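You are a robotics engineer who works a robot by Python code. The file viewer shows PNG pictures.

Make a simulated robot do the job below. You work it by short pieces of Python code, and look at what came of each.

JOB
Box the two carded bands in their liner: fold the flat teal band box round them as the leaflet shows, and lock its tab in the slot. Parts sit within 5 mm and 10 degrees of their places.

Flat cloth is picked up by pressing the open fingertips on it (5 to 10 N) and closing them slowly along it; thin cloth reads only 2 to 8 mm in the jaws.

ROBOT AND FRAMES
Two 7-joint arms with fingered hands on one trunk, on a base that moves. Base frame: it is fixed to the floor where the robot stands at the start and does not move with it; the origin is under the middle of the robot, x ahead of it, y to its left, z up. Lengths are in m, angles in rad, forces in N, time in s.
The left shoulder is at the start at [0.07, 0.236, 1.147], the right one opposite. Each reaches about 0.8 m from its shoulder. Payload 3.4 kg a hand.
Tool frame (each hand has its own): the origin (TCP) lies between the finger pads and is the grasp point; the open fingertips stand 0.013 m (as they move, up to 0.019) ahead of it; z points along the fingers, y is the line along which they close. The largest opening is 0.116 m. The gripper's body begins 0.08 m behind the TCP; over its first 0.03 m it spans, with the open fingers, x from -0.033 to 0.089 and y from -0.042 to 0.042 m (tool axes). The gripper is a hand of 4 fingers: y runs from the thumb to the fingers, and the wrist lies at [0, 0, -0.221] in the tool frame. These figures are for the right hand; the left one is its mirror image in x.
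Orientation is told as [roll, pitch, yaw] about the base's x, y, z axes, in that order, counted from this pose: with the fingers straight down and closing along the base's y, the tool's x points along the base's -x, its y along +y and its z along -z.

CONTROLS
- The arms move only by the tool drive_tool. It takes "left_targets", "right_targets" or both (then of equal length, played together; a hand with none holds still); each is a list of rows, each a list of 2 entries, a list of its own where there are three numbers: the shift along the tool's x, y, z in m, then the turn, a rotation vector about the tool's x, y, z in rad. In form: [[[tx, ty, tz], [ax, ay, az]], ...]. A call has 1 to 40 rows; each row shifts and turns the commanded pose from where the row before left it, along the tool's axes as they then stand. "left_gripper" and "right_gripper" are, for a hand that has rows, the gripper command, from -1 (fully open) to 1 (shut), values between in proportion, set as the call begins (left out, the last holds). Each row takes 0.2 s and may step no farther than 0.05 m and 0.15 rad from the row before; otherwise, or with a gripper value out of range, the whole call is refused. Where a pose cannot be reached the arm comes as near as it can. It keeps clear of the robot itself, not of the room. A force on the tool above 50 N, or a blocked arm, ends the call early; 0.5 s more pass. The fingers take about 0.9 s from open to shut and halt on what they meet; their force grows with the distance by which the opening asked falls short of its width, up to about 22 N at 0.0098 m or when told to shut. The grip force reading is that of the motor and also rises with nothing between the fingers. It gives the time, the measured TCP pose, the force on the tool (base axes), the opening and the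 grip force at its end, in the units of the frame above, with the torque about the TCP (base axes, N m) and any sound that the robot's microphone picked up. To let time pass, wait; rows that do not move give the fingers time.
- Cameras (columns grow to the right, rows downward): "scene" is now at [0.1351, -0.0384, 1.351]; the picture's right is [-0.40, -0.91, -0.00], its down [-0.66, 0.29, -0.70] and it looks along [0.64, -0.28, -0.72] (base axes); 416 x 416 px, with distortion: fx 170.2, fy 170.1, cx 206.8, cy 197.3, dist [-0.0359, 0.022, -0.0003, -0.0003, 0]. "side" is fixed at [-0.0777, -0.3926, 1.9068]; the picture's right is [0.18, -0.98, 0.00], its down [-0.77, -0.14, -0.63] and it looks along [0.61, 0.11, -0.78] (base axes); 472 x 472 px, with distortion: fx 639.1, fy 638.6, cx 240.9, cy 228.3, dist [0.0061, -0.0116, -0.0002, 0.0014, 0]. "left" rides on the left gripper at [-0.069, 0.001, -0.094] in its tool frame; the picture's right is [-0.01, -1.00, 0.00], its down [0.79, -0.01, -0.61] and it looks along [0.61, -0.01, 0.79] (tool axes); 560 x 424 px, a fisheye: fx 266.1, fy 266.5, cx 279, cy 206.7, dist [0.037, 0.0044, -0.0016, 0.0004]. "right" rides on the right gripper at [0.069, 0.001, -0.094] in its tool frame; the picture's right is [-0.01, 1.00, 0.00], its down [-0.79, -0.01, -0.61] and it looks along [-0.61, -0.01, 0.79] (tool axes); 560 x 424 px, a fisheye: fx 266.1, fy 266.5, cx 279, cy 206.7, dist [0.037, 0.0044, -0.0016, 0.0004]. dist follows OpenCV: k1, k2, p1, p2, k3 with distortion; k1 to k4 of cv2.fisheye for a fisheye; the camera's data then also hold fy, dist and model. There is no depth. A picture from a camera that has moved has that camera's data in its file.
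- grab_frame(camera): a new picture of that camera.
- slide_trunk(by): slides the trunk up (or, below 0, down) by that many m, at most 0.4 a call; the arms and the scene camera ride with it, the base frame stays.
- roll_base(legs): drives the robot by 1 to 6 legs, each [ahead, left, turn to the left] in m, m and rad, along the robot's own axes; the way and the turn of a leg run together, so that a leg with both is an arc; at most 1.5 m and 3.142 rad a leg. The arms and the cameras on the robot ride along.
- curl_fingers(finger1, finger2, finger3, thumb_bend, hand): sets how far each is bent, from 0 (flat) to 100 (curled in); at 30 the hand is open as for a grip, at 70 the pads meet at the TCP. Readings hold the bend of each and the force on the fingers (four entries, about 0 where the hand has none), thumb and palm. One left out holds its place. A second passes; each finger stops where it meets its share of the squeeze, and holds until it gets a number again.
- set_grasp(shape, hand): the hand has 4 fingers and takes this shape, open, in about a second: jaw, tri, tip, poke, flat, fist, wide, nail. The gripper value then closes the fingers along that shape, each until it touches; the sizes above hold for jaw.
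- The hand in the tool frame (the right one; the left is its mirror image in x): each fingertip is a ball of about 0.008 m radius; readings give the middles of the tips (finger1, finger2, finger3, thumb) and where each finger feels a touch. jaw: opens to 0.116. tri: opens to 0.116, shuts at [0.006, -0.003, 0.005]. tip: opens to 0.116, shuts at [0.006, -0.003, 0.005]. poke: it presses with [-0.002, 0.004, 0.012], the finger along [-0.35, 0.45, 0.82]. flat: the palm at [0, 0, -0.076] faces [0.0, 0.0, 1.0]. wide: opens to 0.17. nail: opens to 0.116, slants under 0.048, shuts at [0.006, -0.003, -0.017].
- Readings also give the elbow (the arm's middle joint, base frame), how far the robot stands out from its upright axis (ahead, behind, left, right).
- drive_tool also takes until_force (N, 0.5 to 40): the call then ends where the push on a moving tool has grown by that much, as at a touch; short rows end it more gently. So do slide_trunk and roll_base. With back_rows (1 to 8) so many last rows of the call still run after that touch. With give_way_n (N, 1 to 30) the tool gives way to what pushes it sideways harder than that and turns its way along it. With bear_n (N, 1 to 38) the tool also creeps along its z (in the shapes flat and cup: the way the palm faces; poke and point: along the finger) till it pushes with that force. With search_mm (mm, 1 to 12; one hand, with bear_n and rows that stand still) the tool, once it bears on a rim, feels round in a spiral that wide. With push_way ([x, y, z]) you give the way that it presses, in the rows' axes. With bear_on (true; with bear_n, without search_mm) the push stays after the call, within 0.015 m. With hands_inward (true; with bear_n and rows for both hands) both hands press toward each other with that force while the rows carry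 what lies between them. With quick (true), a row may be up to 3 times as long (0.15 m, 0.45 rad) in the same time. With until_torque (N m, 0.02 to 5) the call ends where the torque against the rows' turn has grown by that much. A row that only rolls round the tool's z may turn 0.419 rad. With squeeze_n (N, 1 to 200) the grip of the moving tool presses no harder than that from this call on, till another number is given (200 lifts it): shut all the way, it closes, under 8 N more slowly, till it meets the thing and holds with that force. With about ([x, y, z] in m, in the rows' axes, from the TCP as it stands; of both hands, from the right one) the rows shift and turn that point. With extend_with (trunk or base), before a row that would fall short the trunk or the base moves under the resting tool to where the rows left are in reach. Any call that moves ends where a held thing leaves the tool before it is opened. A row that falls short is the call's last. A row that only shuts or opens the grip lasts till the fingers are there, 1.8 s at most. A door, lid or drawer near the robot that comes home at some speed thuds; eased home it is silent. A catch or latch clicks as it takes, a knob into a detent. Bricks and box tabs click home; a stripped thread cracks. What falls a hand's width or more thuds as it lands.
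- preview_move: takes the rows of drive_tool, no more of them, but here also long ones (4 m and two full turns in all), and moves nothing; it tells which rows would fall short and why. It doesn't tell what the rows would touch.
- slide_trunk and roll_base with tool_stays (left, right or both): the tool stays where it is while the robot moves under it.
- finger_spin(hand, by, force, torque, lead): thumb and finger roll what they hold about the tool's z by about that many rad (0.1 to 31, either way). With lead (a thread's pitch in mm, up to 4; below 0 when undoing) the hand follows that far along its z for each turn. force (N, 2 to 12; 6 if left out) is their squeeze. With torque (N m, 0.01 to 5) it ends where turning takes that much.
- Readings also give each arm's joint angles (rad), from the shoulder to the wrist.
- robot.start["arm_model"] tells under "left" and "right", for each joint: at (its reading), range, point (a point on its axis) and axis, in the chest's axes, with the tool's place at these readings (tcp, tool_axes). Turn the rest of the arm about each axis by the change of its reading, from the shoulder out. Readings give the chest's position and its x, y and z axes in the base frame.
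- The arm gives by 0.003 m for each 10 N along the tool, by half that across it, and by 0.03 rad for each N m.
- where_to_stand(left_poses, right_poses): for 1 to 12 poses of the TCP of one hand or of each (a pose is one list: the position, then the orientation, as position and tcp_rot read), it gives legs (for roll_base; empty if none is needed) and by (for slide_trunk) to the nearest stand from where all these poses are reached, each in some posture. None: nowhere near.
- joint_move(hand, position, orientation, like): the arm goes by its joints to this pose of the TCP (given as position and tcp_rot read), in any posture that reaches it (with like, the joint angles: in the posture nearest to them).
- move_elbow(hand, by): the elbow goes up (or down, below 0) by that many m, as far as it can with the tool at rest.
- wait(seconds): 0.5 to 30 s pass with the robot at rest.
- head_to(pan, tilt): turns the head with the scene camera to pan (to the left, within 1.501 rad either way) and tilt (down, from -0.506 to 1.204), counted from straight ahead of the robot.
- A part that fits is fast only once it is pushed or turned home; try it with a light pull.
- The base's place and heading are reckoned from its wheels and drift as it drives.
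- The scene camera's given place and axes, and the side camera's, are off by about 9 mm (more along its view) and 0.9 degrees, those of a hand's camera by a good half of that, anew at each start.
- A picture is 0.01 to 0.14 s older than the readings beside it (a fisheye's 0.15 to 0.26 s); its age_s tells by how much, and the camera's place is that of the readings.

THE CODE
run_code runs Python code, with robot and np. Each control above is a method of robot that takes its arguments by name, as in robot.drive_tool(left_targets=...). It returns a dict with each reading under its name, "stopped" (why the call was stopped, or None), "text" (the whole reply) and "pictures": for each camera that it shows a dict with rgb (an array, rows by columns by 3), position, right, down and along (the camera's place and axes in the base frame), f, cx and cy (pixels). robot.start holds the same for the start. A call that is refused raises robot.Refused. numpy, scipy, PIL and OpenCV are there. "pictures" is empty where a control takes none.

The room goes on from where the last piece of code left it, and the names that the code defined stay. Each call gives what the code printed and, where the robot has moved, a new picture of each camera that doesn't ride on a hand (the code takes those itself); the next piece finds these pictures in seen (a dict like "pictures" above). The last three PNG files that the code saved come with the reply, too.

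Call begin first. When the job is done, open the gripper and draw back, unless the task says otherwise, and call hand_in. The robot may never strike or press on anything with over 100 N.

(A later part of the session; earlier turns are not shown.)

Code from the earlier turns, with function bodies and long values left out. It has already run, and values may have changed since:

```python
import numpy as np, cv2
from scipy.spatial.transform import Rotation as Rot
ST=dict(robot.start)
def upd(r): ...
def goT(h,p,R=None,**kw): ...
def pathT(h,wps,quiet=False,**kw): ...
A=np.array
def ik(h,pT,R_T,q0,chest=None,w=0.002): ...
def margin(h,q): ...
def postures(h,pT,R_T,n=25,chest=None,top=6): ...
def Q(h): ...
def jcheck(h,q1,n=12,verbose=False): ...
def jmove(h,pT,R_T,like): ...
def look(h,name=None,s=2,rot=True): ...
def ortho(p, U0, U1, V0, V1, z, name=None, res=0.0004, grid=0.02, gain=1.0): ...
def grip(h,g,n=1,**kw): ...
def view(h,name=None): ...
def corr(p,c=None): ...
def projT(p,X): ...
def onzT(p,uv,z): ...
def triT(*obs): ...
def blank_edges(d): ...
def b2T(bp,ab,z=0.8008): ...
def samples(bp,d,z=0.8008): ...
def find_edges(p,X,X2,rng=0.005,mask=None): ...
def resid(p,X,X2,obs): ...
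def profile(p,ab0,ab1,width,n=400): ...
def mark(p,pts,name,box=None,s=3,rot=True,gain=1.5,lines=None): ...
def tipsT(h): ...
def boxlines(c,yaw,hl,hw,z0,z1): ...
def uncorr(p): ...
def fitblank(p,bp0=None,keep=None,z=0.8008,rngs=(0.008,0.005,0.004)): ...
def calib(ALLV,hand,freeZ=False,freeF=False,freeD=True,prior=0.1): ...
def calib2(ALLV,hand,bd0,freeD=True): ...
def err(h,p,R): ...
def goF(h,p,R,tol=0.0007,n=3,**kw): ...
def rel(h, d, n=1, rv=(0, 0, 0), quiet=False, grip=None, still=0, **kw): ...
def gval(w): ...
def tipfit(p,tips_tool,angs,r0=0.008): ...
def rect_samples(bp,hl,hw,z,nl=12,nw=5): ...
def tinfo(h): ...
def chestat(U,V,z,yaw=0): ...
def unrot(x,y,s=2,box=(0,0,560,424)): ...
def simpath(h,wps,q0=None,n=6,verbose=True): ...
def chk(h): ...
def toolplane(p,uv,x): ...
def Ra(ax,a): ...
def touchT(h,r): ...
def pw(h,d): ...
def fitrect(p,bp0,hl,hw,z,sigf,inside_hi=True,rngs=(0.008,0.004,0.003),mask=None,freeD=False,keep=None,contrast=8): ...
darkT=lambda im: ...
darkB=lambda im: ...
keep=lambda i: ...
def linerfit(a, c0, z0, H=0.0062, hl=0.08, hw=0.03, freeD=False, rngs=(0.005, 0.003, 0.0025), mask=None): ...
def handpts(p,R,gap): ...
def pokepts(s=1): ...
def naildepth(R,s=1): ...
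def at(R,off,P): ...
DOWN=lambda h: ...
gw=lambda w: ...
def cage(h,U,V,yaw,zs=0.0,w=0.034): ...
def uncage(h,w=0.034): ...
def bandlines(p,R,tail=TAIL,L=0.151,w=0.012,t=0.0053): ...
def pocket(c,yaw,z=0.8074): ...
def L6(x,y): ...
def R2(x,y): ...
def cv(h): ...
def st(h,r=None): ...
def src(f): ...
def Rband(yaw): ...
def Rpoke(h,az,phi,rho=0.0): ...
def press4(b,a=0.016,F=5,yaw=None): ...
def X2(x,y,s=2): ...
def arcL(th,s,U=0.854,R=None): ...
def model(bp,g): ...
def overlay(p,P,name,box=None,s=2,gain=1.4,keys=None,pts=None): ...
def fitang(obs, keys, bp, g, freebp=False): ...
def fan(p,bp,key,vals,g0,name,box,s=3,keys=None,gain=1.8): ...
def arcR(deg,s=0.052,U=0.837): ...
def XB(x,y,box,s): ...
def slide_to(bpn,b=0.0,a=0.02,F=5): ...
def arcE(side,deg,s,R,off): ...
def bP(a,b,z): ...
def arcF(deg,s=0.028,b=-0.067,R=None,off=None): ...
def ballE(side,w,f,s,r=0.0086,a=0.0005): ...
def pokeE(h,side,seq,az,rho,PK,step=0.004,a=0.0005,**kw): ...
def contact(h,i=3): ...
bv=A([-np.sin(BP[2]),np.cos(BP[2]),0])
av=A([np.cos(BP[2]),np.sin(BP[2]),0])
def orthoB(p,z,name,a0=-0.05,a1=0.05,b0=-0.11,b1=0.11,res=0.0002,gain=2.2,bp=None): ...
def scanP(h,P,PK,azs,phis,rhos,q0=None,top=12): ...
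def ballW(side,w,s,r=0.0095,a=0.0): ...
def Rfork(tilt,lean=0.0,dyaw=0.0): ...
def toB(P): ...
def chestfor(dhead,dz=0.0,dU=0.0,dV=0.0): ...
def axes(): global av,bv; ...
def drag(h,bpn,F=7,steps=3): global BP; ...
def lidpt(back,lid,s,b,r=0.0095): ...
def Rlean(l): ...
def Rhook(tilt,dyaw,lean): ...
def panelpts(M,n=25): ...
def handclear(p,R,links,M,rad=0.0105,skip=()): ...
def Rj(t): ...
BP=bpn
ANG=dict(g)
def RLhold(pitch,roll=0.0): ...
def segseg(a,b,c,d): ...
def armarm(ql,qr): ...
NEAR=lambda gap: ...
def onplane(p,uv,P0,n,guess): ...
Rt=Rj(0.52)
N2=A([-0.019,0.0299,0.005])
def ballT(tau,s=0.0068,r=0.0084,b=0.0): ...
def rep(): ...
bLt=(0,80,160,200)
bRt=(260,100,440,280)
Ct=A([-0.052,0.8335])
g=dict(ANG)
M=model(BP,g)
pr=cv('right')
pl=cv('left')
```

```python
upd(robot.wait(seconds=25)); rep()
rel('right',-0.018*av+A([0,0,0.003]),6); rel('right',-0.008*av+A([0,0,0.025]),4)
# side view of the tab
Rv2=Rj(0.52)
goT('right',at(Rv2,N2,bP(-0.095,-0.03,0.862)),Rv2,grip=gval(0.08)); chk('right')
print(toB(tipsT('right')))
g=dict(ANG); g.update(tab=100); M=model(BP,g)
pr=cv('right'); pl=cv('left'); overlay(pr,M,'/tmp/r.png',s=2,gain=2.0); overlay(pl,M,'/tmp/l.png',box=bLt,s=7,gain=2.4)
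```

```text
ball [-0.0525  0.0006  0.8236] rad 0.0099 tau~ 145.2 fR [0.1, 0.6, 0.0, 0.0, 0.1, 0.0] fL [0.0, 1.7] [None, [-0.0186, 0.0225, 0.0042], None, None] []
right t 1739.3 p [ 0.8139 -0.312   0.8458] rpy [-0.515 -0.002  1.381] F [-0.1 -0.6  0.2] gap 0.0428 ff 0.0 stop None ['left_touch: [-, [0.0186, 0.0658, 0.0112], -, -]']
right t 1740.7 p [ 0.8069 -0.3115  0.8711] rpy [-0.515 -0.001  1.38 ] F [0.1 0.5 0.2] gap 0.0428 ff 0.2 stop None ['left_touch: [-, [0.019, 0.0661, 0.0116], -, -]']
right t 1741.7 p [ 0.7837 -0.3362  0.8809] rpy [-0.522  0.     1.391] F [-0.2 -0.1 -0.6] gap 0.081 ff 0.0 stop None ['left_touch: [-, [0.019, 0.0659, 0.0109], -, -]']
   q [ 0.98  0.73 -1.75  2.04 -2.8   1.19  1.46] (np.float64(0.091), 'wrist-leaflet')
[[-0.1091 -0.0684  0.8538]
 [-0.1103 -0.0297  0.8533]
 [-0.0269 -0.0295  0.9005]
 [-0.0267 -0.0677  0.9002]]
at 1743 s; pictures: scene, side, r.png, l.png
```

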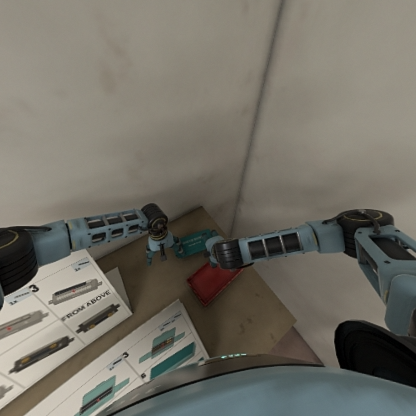

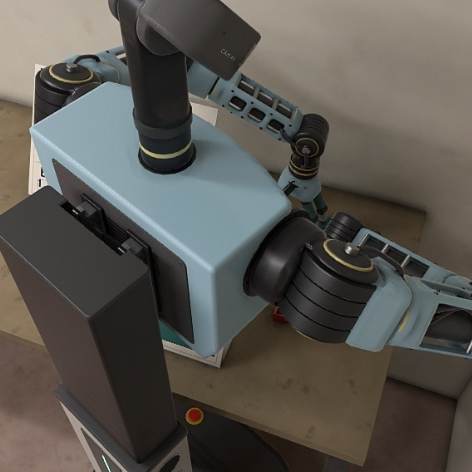

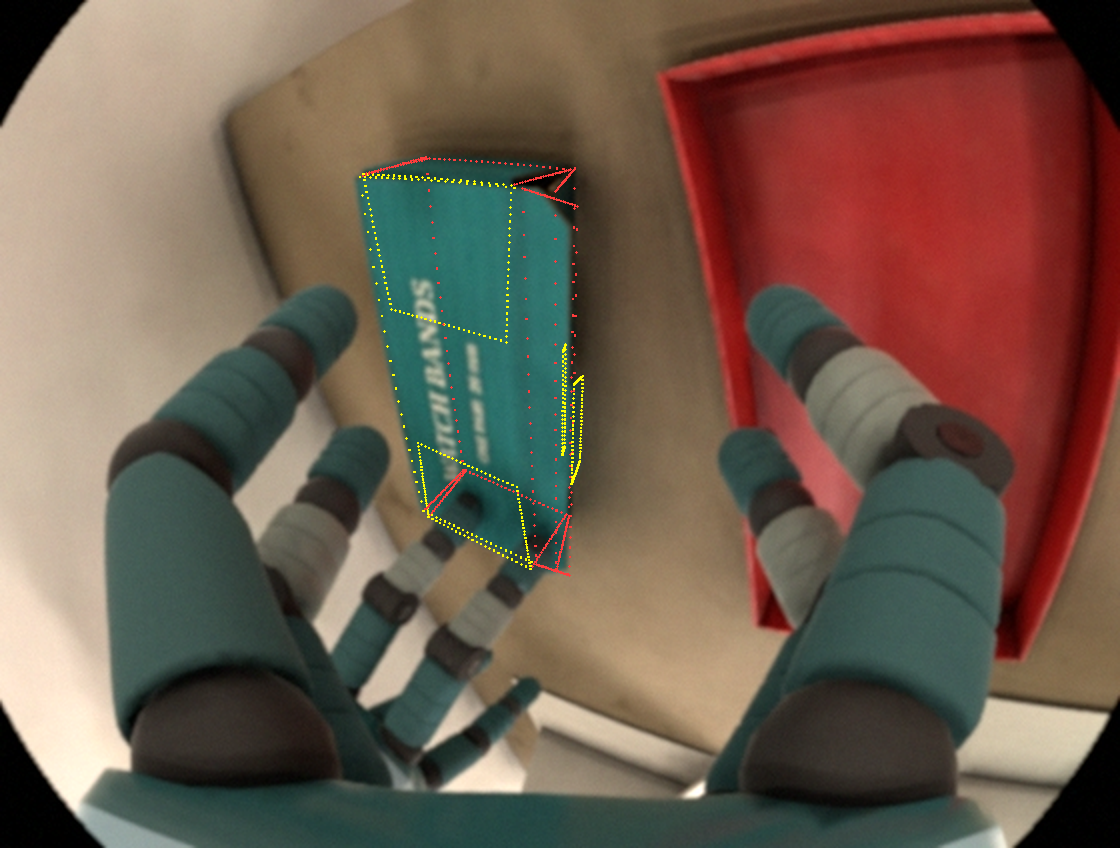

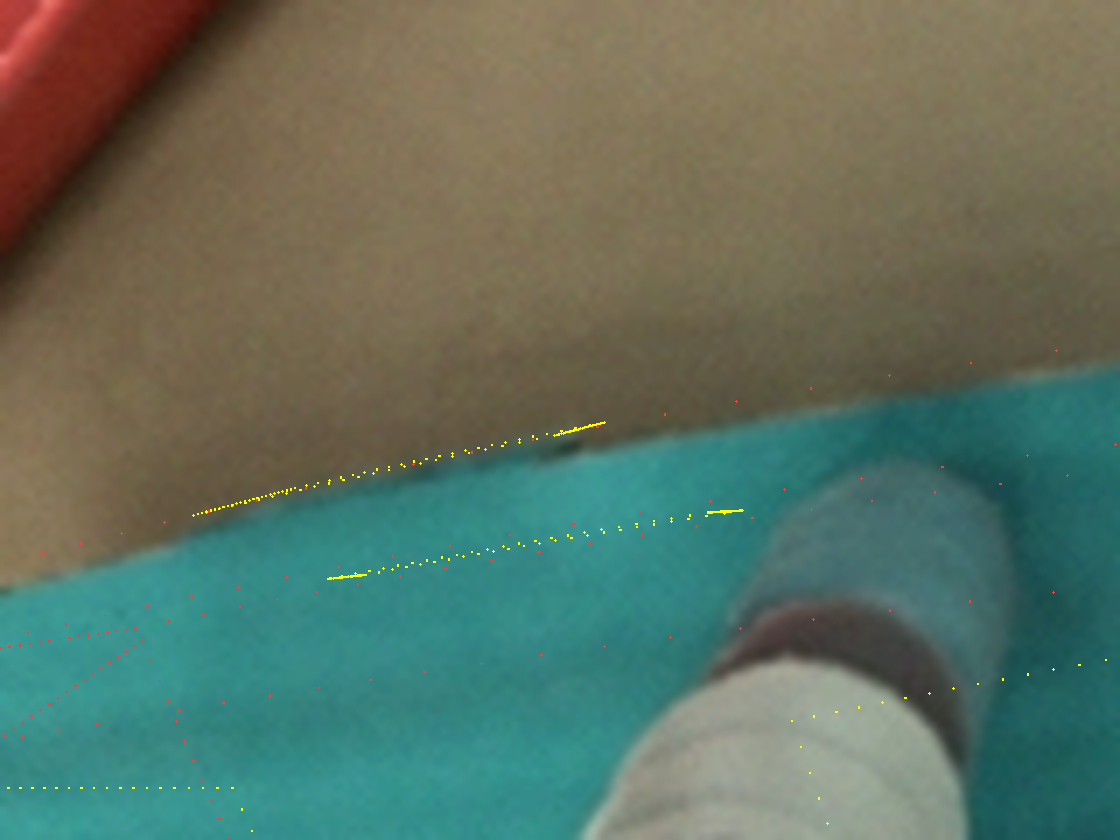

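```python
overlay(pr,M,'/tmp/r0.png',box=(250,70,320,260),s=6,gain=2.6,keys=[])
Rs=Rot.from_rotvec(av*0.62).as_matrix()@Rj(0.15)
cands=[(bP(-0.075,-0.10,0.89),Rot.from_rotvec(av*0.3).as_matrix()@Rj(0.3)),(bP(-0.065,-0.125,0.862),Rs)]
simpath('right',cands)
p,R=cands[-1]; print('cam',toB(p+R@A([0.069,0,-0.094])), 'tips',toB(p+A([[0.019,0.066,0.005],[0.019,-0.066,0.005],[-0.019,-0.066,0.005]])@R.T),p+R@A([0.019,0.066,0.005]))
```

```text
[ 0.7703 -0.3858  0.89  ] 0.0 [ 1.08  1.01 -1.71  1.97 -2.15  0.76  1.01] 0.54 (np.float64(0.09), 'upper-rwall') worst (np.float64(0.09), 'upper-rwall')
[ 0.7756 -0.4122  0.862 ] 0.0 [ 0.92  0.99 -1.55  1.58 -1.26  0.71  0.11] 0.94 (np.float64(0.081), 'cam-table') worst (np.float64(0.081), 'cam-table')
cam [-0.079  -0.2352  0.8976] tips [[-0.1295 -0.1319  0.8389]
 [ 0.001  -0.1433  0.855 ]
 [ 0.001  -0.1124  0.877 ]] [ 0.7109 -0.4071  0.8389]
at 1743 s; pictures: r0.png
```

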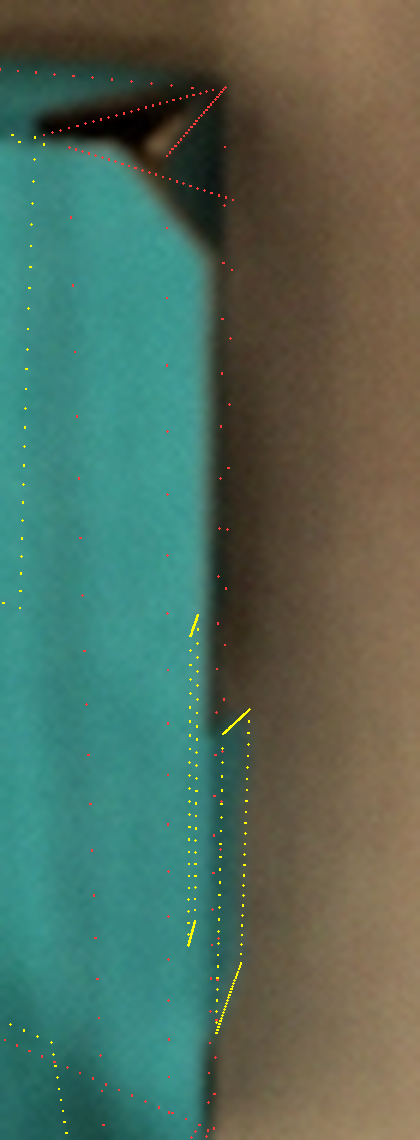

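```python
rel('left',A([0,0,-0.0012])-0.001*av,2); st('left'); print(toB(tipsT('left'))[:2])
Rt=Rj(0.55)
goT('right',at(Rt,N2,bP(-0.075,0,0.86)),Rt,grip=gval(0.044))
goF('right',at(Rt,N2,bP(-0.070,0,0.8245)),Rt,step=0.008); rep()
goT('right',at(Rt,N2,bP(-0.054,0,0.8238)),Rt,step=0.002,quiet=True); rep()
goT('right',at(Rt,N2,bP(-0.0505,0,0.8236)),Rt,step=0.0015,quiet=True); rep()
pl=cv('left'); overlay(pl,M,'/tmp/l.png',box=(0,80,240,280),s=4,gain=2.4,pts=tipsT('right'))
```

```text
left t 1743.3 p [ 0.8655 -0.1763  0.8503] rpy [-0.027 -0.097  2.911] F [ 0.7 -0.4  4.6] gap 0.1155 ff 0.1 stop None ['left_touch: [-, [0.019, 0.0661, 0.0112], -, -]']
left p [ 0.8655 -0.1762  0.8501] meanF [0.93 0.2  4.17] gap 0.1155 ff 0.0 fingerF [0.0, 4.1, 0.1, 0.0, 0.0, 0.1] touch [None, [0.0191, 0.0666, 0.0097], None, None]
[[-0.0424  0.0583  0.8454]
 [-0.005   0.0568  0.8427]]
right t 1744.9 p [ 0.8081 -0.3099  0.8799] rpy [-0.549 -0.003  1.387] F [0.2 0.  0. ] gap 0.0386 ff 0.1 stop None ['left_touch: [-, [0.0199, 0.0673, 0.0095], -, -]']
right t 1748.7 p [ 0.8128 -0.3131  0.846 ] rpy [-0.553  0.004  1.383] F [0.1 0.7 0.4] gap 0.0435 ff 0.1 stop None ['left_touch: [-, [0.0192, 0.067, 0.011], -, -]']
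ball [-0.0694 -0.0017  0.8262] rad 0.0189 tau~ 49.3 fR [0.1, 0.0, 0.0, 0.1, 0.0, 0.0] fL [0.0, 4.9] None []
ball [-0.056   0.0026  0.8235] rad 0.0108 tau~ 119.7 fR [0.1, 0.3, 0.1, 0.0, 0.1, 0.0] fL [0.1, 5.2] [None, [-0.019, 0.0228, 0.0057], None, None] []
ball [-0.0504  0.0007  0.8228] rad 0.0108 tau~ 149.2 fR [0.0, 1.1, 0.0, 0.0, 0.0, 0.0] fL [0.0, 5.0] [None, [-0.0189, 0.0235, 0.0028], None, None] []
at 1754 s; pictures: scene, side, l.png
```

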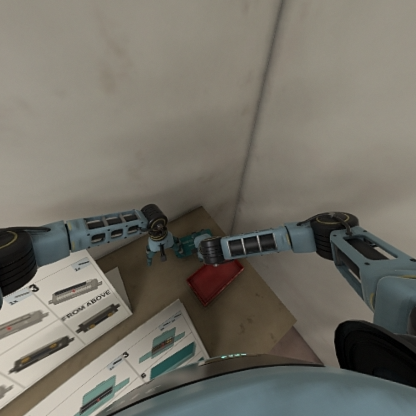

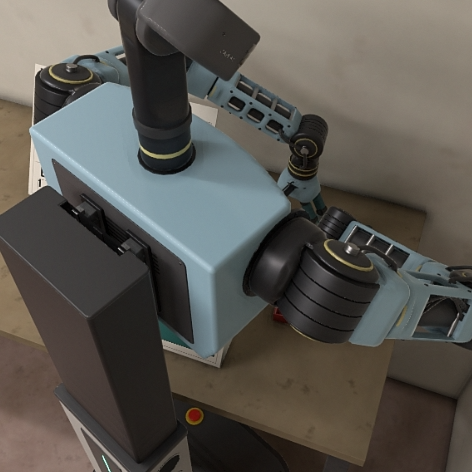

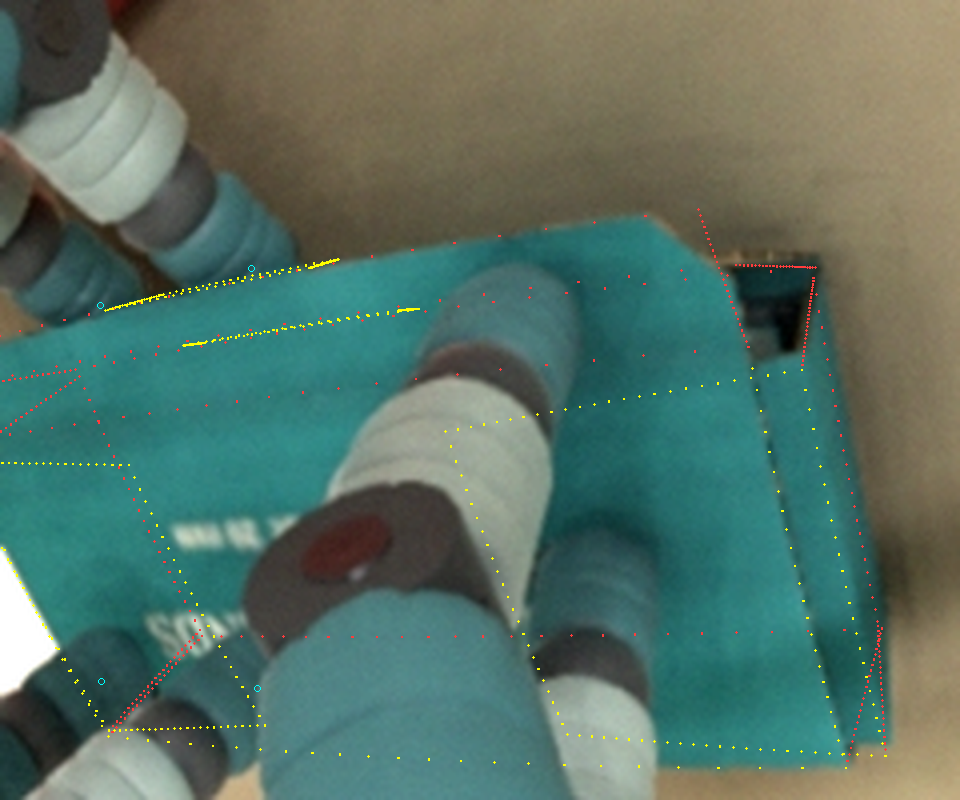

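```python
upd(robot.wait(seconds=20)); rep()
rel('right',-0.020*av+A([0,0,0.003]),6); rel('right',-0.008*av+A([0,0,0.035]),4)
Rs=Rot.from_rotvec(av*0.72).as_matrix()@Rj(0.05)
cands=[(bP(-0.075,-0.09,0.90),Rot.from_rotvec(av*0.3).as_matrix()@Rj(0.3)),(bP(-0.050,-0.122,0.868),Rs)]
simpath('right',cands)
pathT('right',cands,grip=gval(0.10)); chk('right'); print(tipsT('right'))
g=dict(ANG); g.update(tab=105,back=90,lid=91.5,flap=0); M=model(BP,g)
pr=cv('right'); pl=cv('left'); overlay(pr,M,'/tmp/r.png',s=2,gain=2.0); overlay(pl,M,'/tmp/l.png',box=bLt,s=7,gain=2.4)
```

```text
ball [-0.0503 -0.0007  0.8239] rad 0.0098 tau~ 159.6 fR [0.1, 0.9, 0.0, 0.0, 0.0, 0.0] fL [0.0, 4.7] [None, [-0.0189, 0.0232, 0.003], None, None] []
right t 1776.7 p [ 0.8125 -0.3122  0.8447] rpy [-0.553 -0.003  1.39 ] F [-0.2  1.  -0.4] gap 0.0439 ff 0.1 stop None ['left_touch: [-, [0.0188, 0.0663, 0.0108], -, -]']
right t 1778.1 p [ 0.8045 -0.3106  0.8815] rpy [-0.553 -0.003  1.39 ] F [-0.4 -0.2  0.4] gap 0.0439 ff 0.0 stop None ['left_touch: [-, [0.021, 0.0673, 0.0106], -, -]']
[ 0.7722 -0.3759  0.9   ] 0.0 [ 1.09  1.   -1.69  2.01 -2.16  0.81  1.05] 0.5 (np.float64(0.09), 'upper-rwall') worst (np.float64(0.09), 'upper-rwall')
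[ 0.7909 -0.412   0.868 ] 0.0 [ 0.89  0.88 -1.45  1.38 -1.1   0.92 -0.06] 1.09 (np.float64(0.076), 'cam-table') worst (np.float64(0.076), 'cam-table')
right t 1780.8 p [ 0.7895 -0.413   0.8668] rpy [-0.039 -0.719  1.372] F [ 0.7  0.3 -0.6] gap 0.1012 ff 0.1 stop None ['left_touch: [-, [0.0204, 0.0676, 0.0106], -, -]']
   q [ 0.92  0.89 -1.49  1.38 -1.08  0.9  -0.05] (np.float64(0.076), 'cam-table')
[[ 0.7313 -0.411   0.8487]
 [ 0.7362 -0.3826  0.8734]
 [ 0.8494 -0.4093  0.8776]
 [ 0.8434 -0.4368  0.8522]]
at 1782 s; pictures: scene, side, r.png, l.png
```

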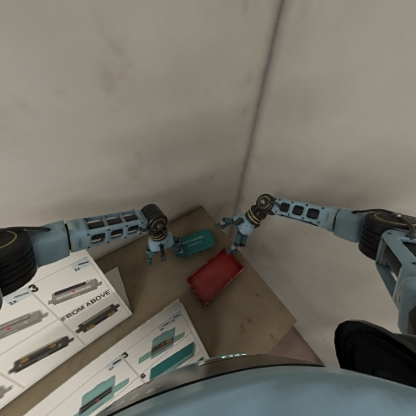

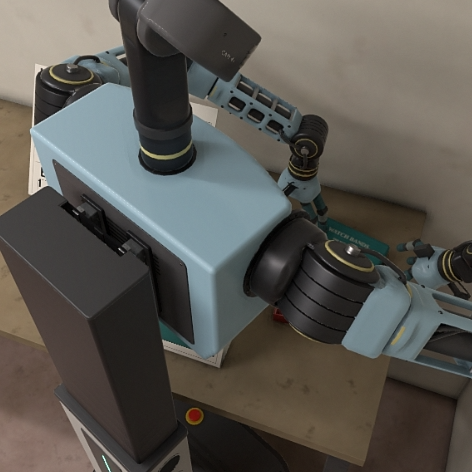

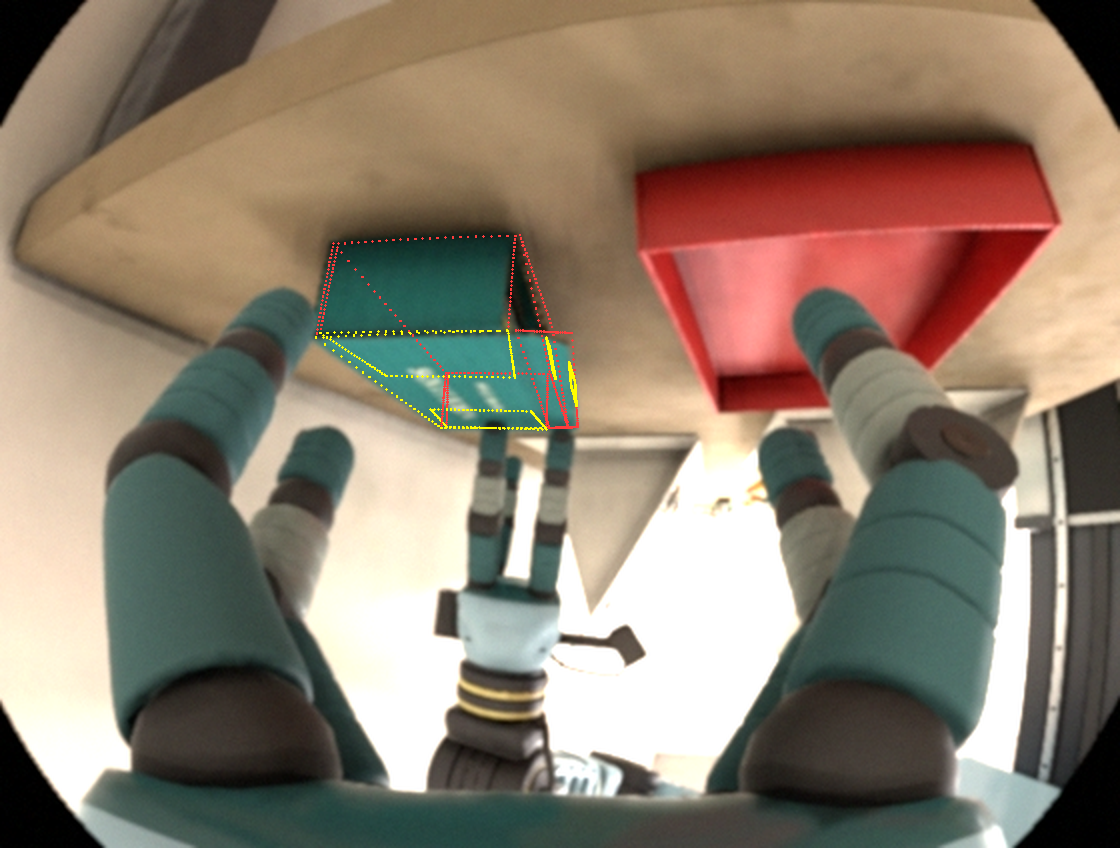

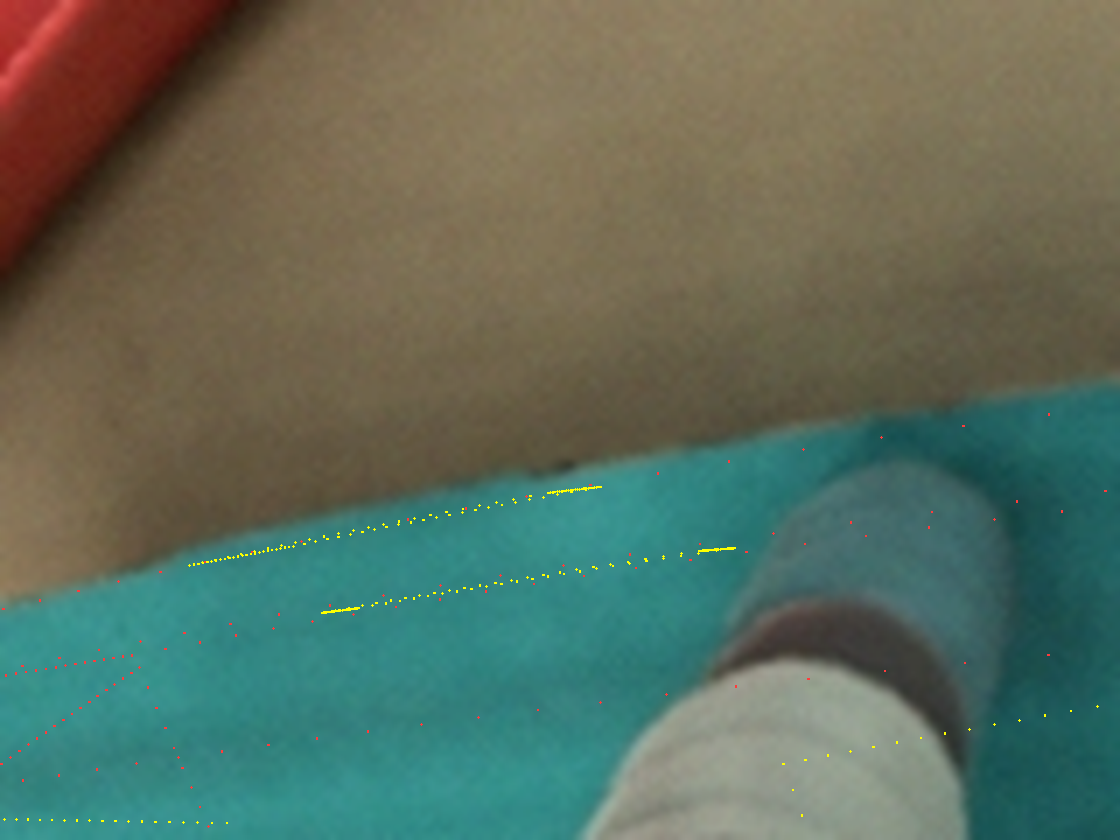

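```python
rel('right',-0.055*av+A([0,0,0.003])+0.01*bv,5); print(tipsT('right')); robot.wait(seconds=0.5)
pr=cv('right'); c=np.ravel(projT(pr,bP(-0.04,-0.02,0.825)[None])); bx_=(int(c[0]-55),int(c[1]-55),int(c[0]+45),int(c[1]+45)); print(bx_)
overlay(pr,M,'/tmp/r.png',box=bx_,s=10,gain=2.6); overlay(pr,{},'/tmp/r0.png',box=bx_,s=10,gain=2.6)
```

```text
right t 1783.2 p [ 0.7392 -0.3932  0.8703] rpy [-0.039 -0.719  1.372] F [-0.9 -0.4 -0.4] gap 0.1012 ff 0.0 stop None ['left_touch: [-, [0.0205, 0.0668, 0.0107], -, -]']
[[ 0.681  -0.3912  0.8522]
 [ 0.6859 -0.3627  0.8769]
 [ 0.7992 -0.3895  0.8811]
 [ 0.7931 -0.417   0.8557]]
(153, 117, 253, 217)
at 1784 s; pictures: scene, side, r.png, r0.png
```

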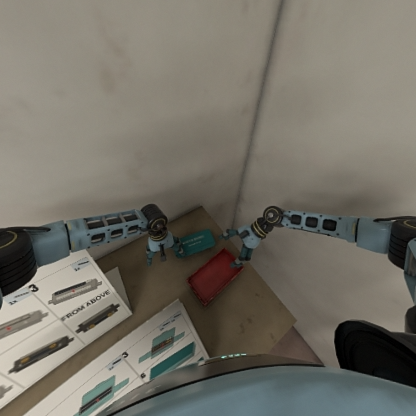

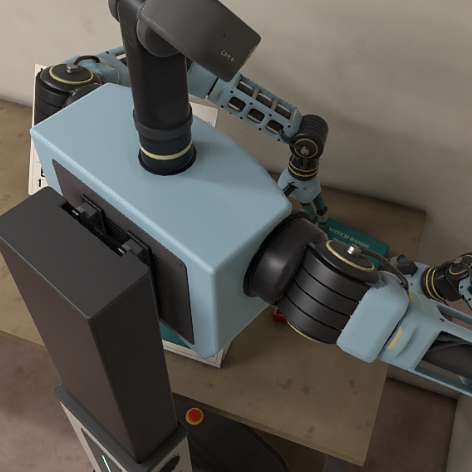

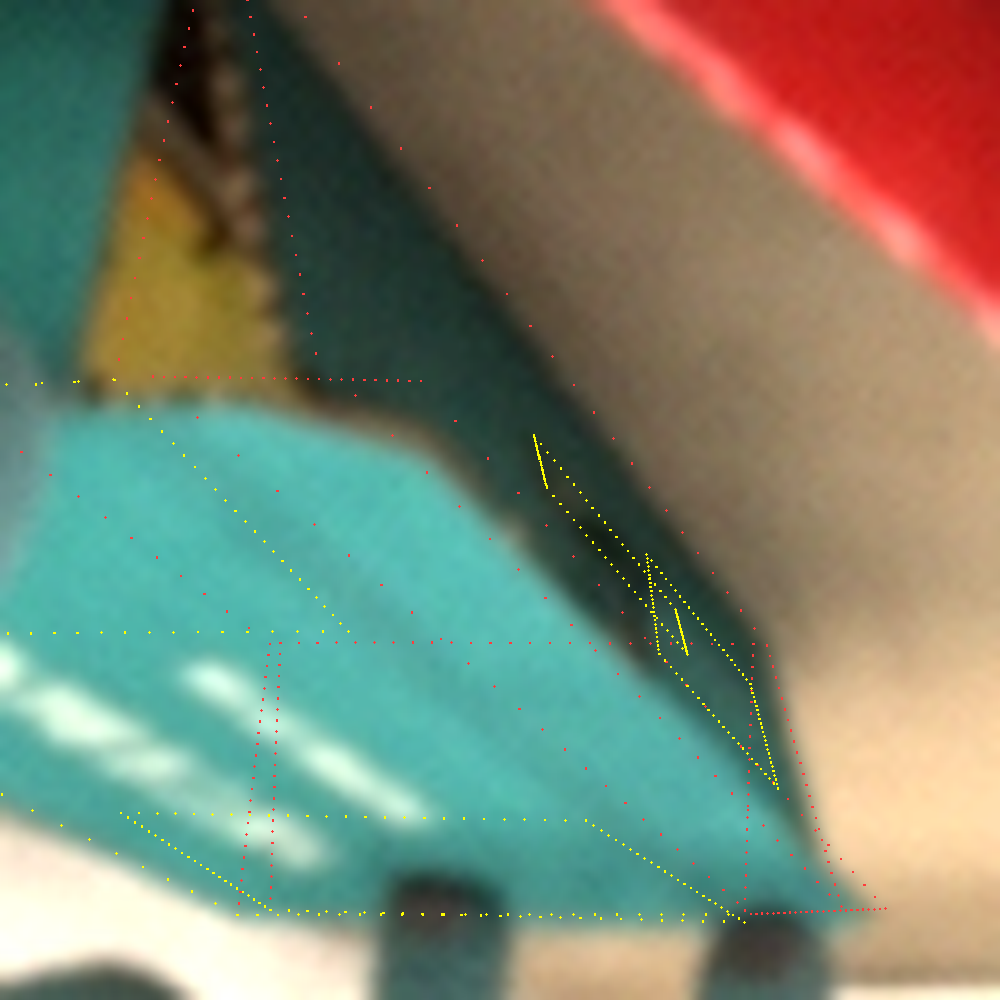

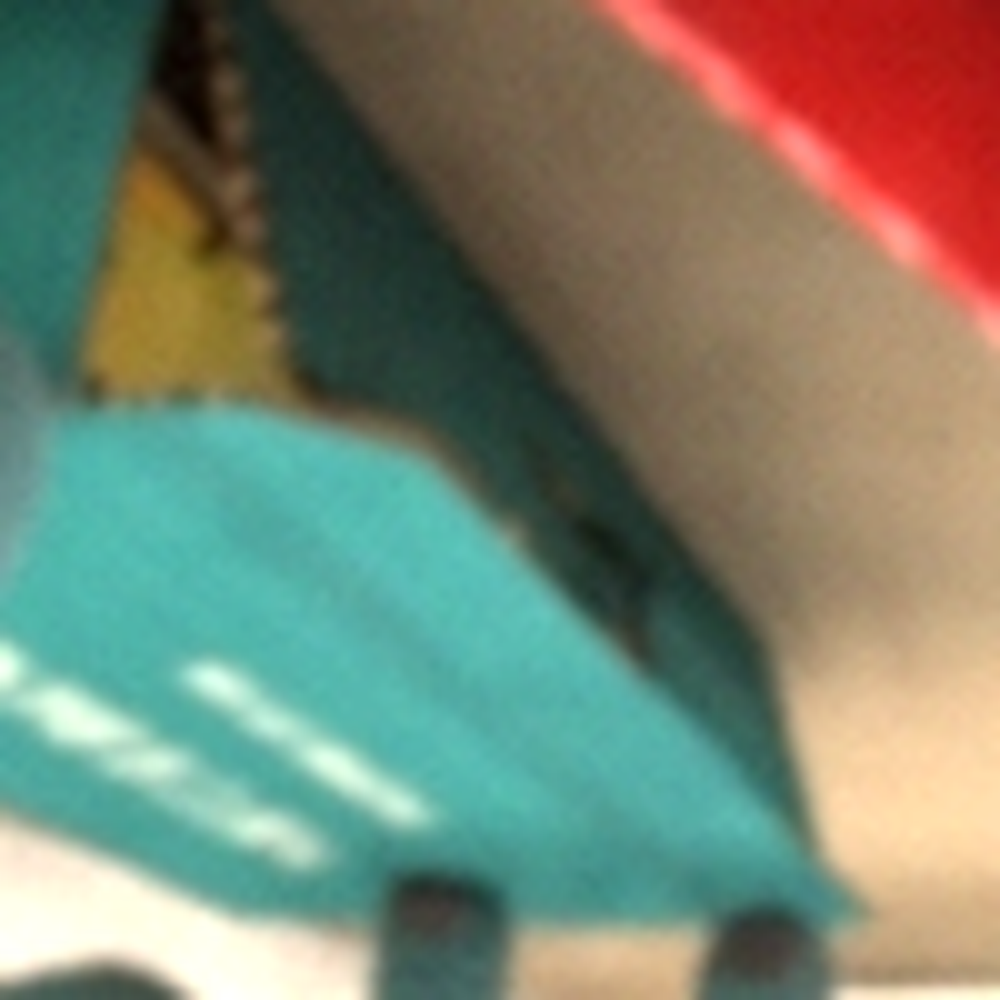

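```python
ANG.update(tab=105,back=90,lid=91.5,flap=0)
Rq=Rj(0.17)
pathT('right',[(bP(-0.08,-0.09,0.90),Rot.from_rotvec(av*0.35).as_matrix()@Rj(0.12)),(bP(-0.06,-0.053,0.895),Rq)])
upd(robot.curl_fingers(finger1=72,finger2=72,finger3=13,thumb_bend=13,hand='right')); upd(robot.wait(seconds=0.5)); print(ST['right_fingertips'],ST['right_bend'])
upd(robot.curl_fingers(finger1=66,finger2=66,finger3=0,thumb_bend=0,hand='right')); upd(robot.wait(seconds=0.5)); print(ST['right_fingertips'],ST['right_bend'])
print(toB(tipsT('right'))); chk('right'); print(armarm(Q('left'),Q('right')))
pr=cv('right'); M=model(BP,ANG); overlay(pr,M,'/tmp/r.png',s=2,gain=1.8)
```

```text
right t 1786.2 p [ 0.7925 -0.3426  0.8973] rpy [-0.168  0.     1.387] F [ 0.3  0.4 -0.6] gap 0.1012 ff 0.1 stop None ['left_touch: [-, [0.0187, 0.0662, 0.0098], -, -]']
[[0.0192, 0.0056, 0.0029], [-0.0182, 0.0061, 0.0029], [-0.019, -0.0813, -0.0032], [0.0187, -0.0805, -0.0034]] [72.0, 71.0, 14.0, 13.0]
[[0.0193, 0.0138, 0.0046], [-0.0195, 0.014, 0.0045], [-0.0183, -0.0918, -0.0104], [0.0188, -0.0919, -0.0112]] [66.0, 66.0, 0.0, 0.0]
[[-0.0743 -0.0726  0.8904]
 [-0.0746 -0.0338  0.8904]
 [ 0.0272 -0.0347  0.9228]
 [ 0.0273 -0.0718  0.9236]]
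   q [ 1.22  0.63 -1.77  1.85 -2.14  1.21  1.2 ] (np.float64(0.134), 'wrist-leaflet')
[(np.float64(0.082), 'wrist', 'neck'), (np.float64(0.086), 'wrist', 'fore'), (np.float64(0.088), 'wrist', 'wrist')]
at 1790 s; pictures: scene, side, r.png
```

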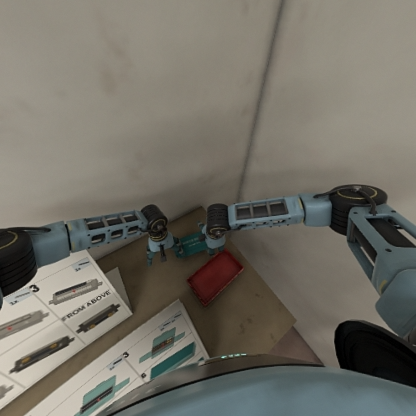

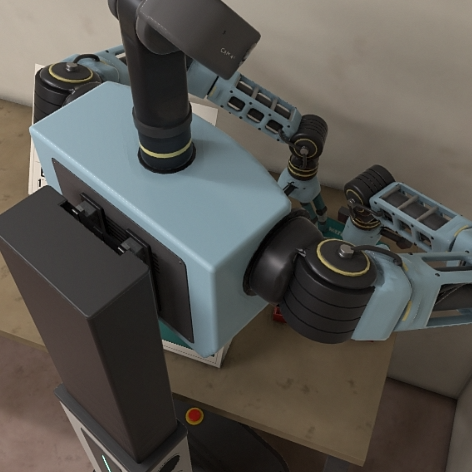

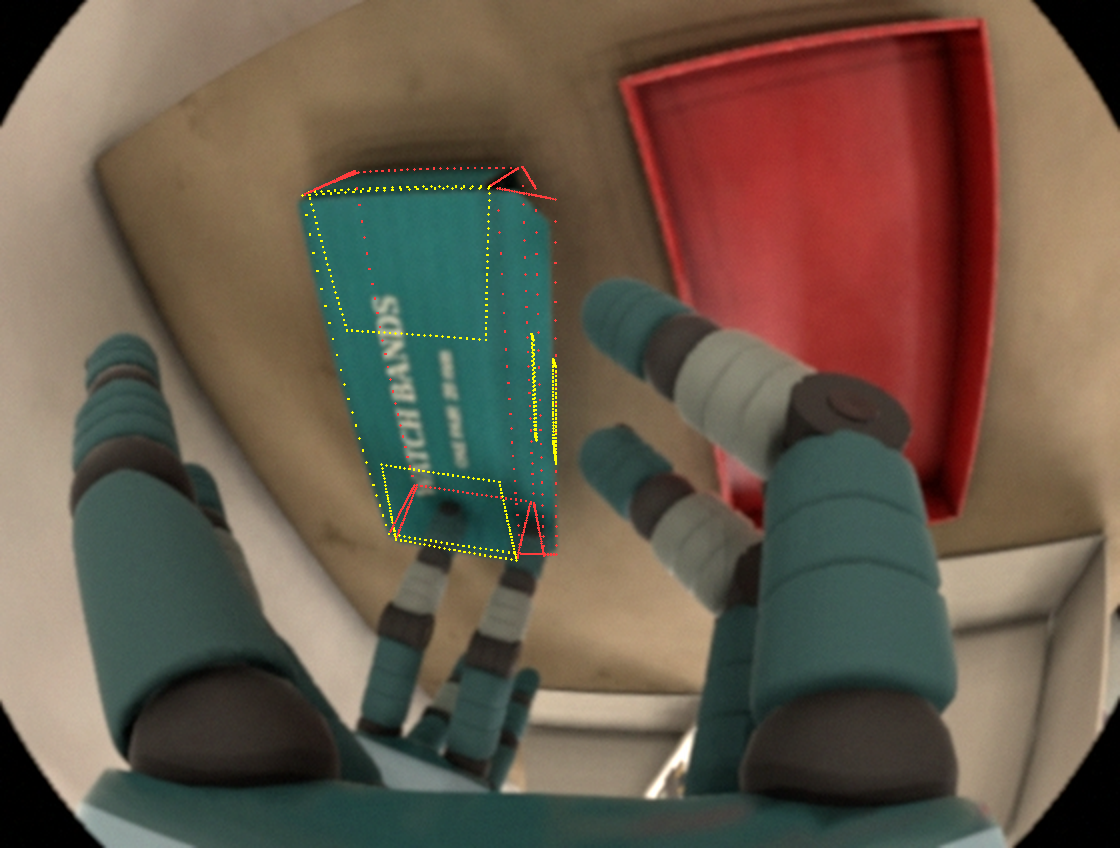

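```python
NH=A([0,0.014,0.0045])
goF('right',at(Rq,NH,bP(-0.068,-0.053,0.845)),Rq,step=0.01)
pathT('right',[(at(Rq,NH,bP(-0.063,-0.053,0.828)),Rq),(at(Rj(0.14),NH,bP(-0.055,-0.053,0.818)),Rj(0.14))],step=0.003)
st('right'); print(toB(tipsT('right')))
goF('right',at(Rj(0.11),NH,bP(-0.0490,-0.053,0.8115)),Rj(0.11),step=0.002); st('right'); print(toB(tipsT('right')))
pr=cv('right'); overlay(pr,M,'/tmp/r.png',s=2,gain=1.8)
```

```text
right t 1793.7 p [ 0.7994 -0.3426  0.8524] rpy [-0.166 -0.001  1.387] F [-0.   0.7  0.2] gap 0.0918 ff 0.1 stop None ['left_touch: [-, [0.0187, 0.0672, 0.0115], -, -]']
right t 1796.5 p [ 0.8118 -0.3463  0.8226] rpy [-0.14  -0.002  1.388] F [-1.   0.5 -0.1] gap 0.0918 ff 0.1 stop None ['left_touch: [-, [0.0206, 0.0669, 0.0116], -, -]']
right p [ 0.8114 -0.3463  0.8227] meanF [0.14 0.19 0.37] gap 0.0918 ff 0.2 fingerF [0.1, 0.0, 0.0, 0.1, 0.0, 0.0] touch None
[[-0.0549 -0.073   0.8162]
 [-0.0552 -0.0342  0.8163]
 [ 0.0475 -0.0352  0.8458]
 [ 0.0475 -0.0723  0.8466]]
right t 1800.2 p [ 0.8167 -0.3484  0.8163] rpy [-0.113  0.004  1.388] F [ 1.2  0.1 -0.5] gap 0.0918 ff 0.0 stop None ['left_touch: [-, [0.0197, 0.0667, 0.0095], -, -]']
right p [ 0.8165 -0.3485  0.8162] meanF [ 0.01 -0.14  0.29] gap 0.0918 ff 0.0 fingerF [0.0, 0.1, 0.0, 0.1, 0.0, 0.0] touch None
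[[-0.0496 -0.0742  0.8102]
 [-0.0499 -0.0354  0.8101]
 [ 0.0536 -0.0361  0.8366]
 [ 0.0537 -0.0732  0.8376]]
at 1801 s; pictures: scene, side, r.png
```

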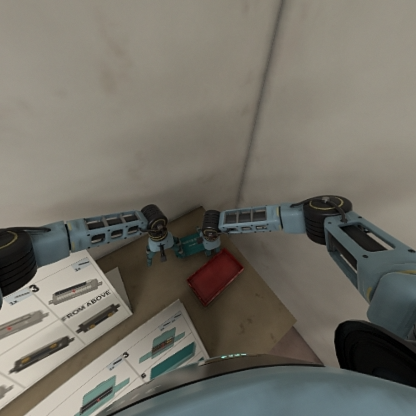

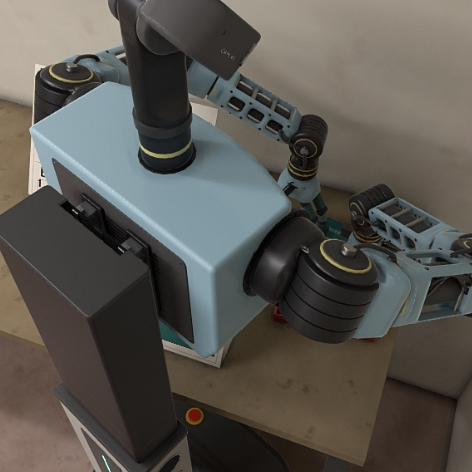

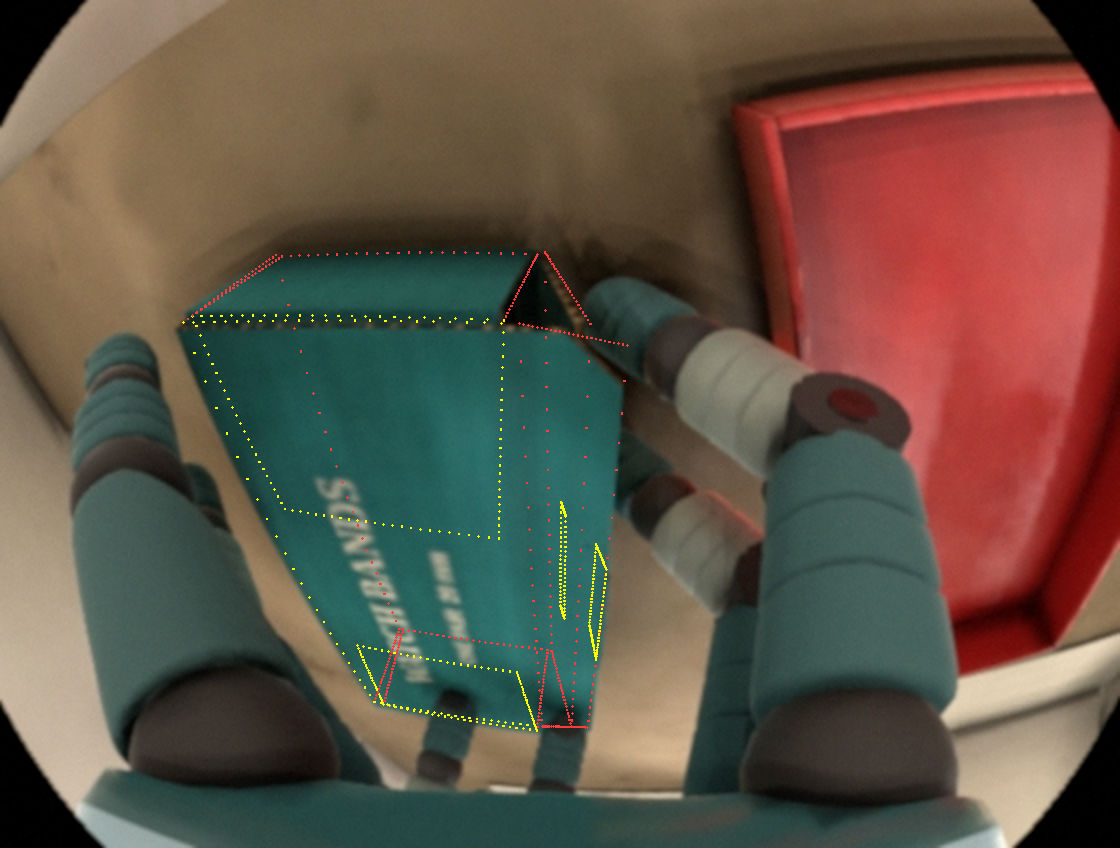

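```python
rel('right',A([0,0,0.0012])+0.001*av,1,squeeze_n=8,quiet=True)
upd(robot.curl_fingers(finger3=10,thumb_bend=10,hand='right')); st('right'); print(ST['right_bend'],toB(tipsT('right')))
rel('left',A([0,0,0.0022]),2,quiet=True); st('left'); print(toB(tipsT('left'))[:2])
upd(robot.curl_fingers(finger1=71,finger2=71,hand='right')); st('right'); print(ST['right_bend'],toB(tipsT('right'))); st('left')
g=dict(ANG); g.update(front=88); M=model(BP,g)
bRq=(70,100,350,380)
pr=cv('right'); pl=cv('left'); overlay(pr,M,'/tmp/r.png',box=bRq,s=4,gain=2.0); overlay(pl,M,'/tmp/l.png',box=(0,80,240,280),s=4,gain=2.4)
```

```text
right p [ 0.8173 -0.3469  0.8176] meanF [ 0.3   0.15 -0.03] gap 0.0829 ff 0.2 fingerF [0.0, 0.0, 0.0, 0.0, 0.3, 0.1] touch None
[66.0, 66.0, 10.0, 10.0] [[-0.0491 -0.0726  0.8116]
 [-0.0495 -0.0338  0.8115]
 [ 0.0464 -0.0342  0.832 ]
 [ 0.0476 -0.0721  0.8324]]
left p [ 0.8648 -0.1757  0.8523] meanF [-0.34 -0.54  1.3 ] gap 0.1156 ff 0.1 fingerF [0.0, 1.2, 0.1, 0.0, 0.0, 0.0] touch [None, [0.0193, 0.0658, 0.0121], None, None]
[[-0.0434  0.0588  0.8471]
 [-0.0062  0.0583  0.8436]]
right p [ 0.8174 -0.347   0.8174] meanF [-0.29  0.1   0.22] gap 0.0765 ff 0.2 fingerF [0.1, 0.3, 0.2, 0.0, 0.2, 0.0] touch None
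[71.0, 71.0, 10.0, 10.0] [[-0.0428 -0.0719  0.8128]
 [-0.0422 -0.0342  0.8124]
 [ 0.0467 -0.0346  0.8316]
 [ 0.0476 -0.0724  0.8322]]
left p [ 0.8648 -0.1754  0.8523] meanF [ 0.07 -0.04  0.97] gap 0.1156 ff 0.0 fingerF [0.0, 1.1, 0.1, 0.0, 0.0, 0.1] touch [None, [0.0187, 0.0656, 0.0124], None, None]
at 1808 s; pictures: scene, side, r.png, l.png
```

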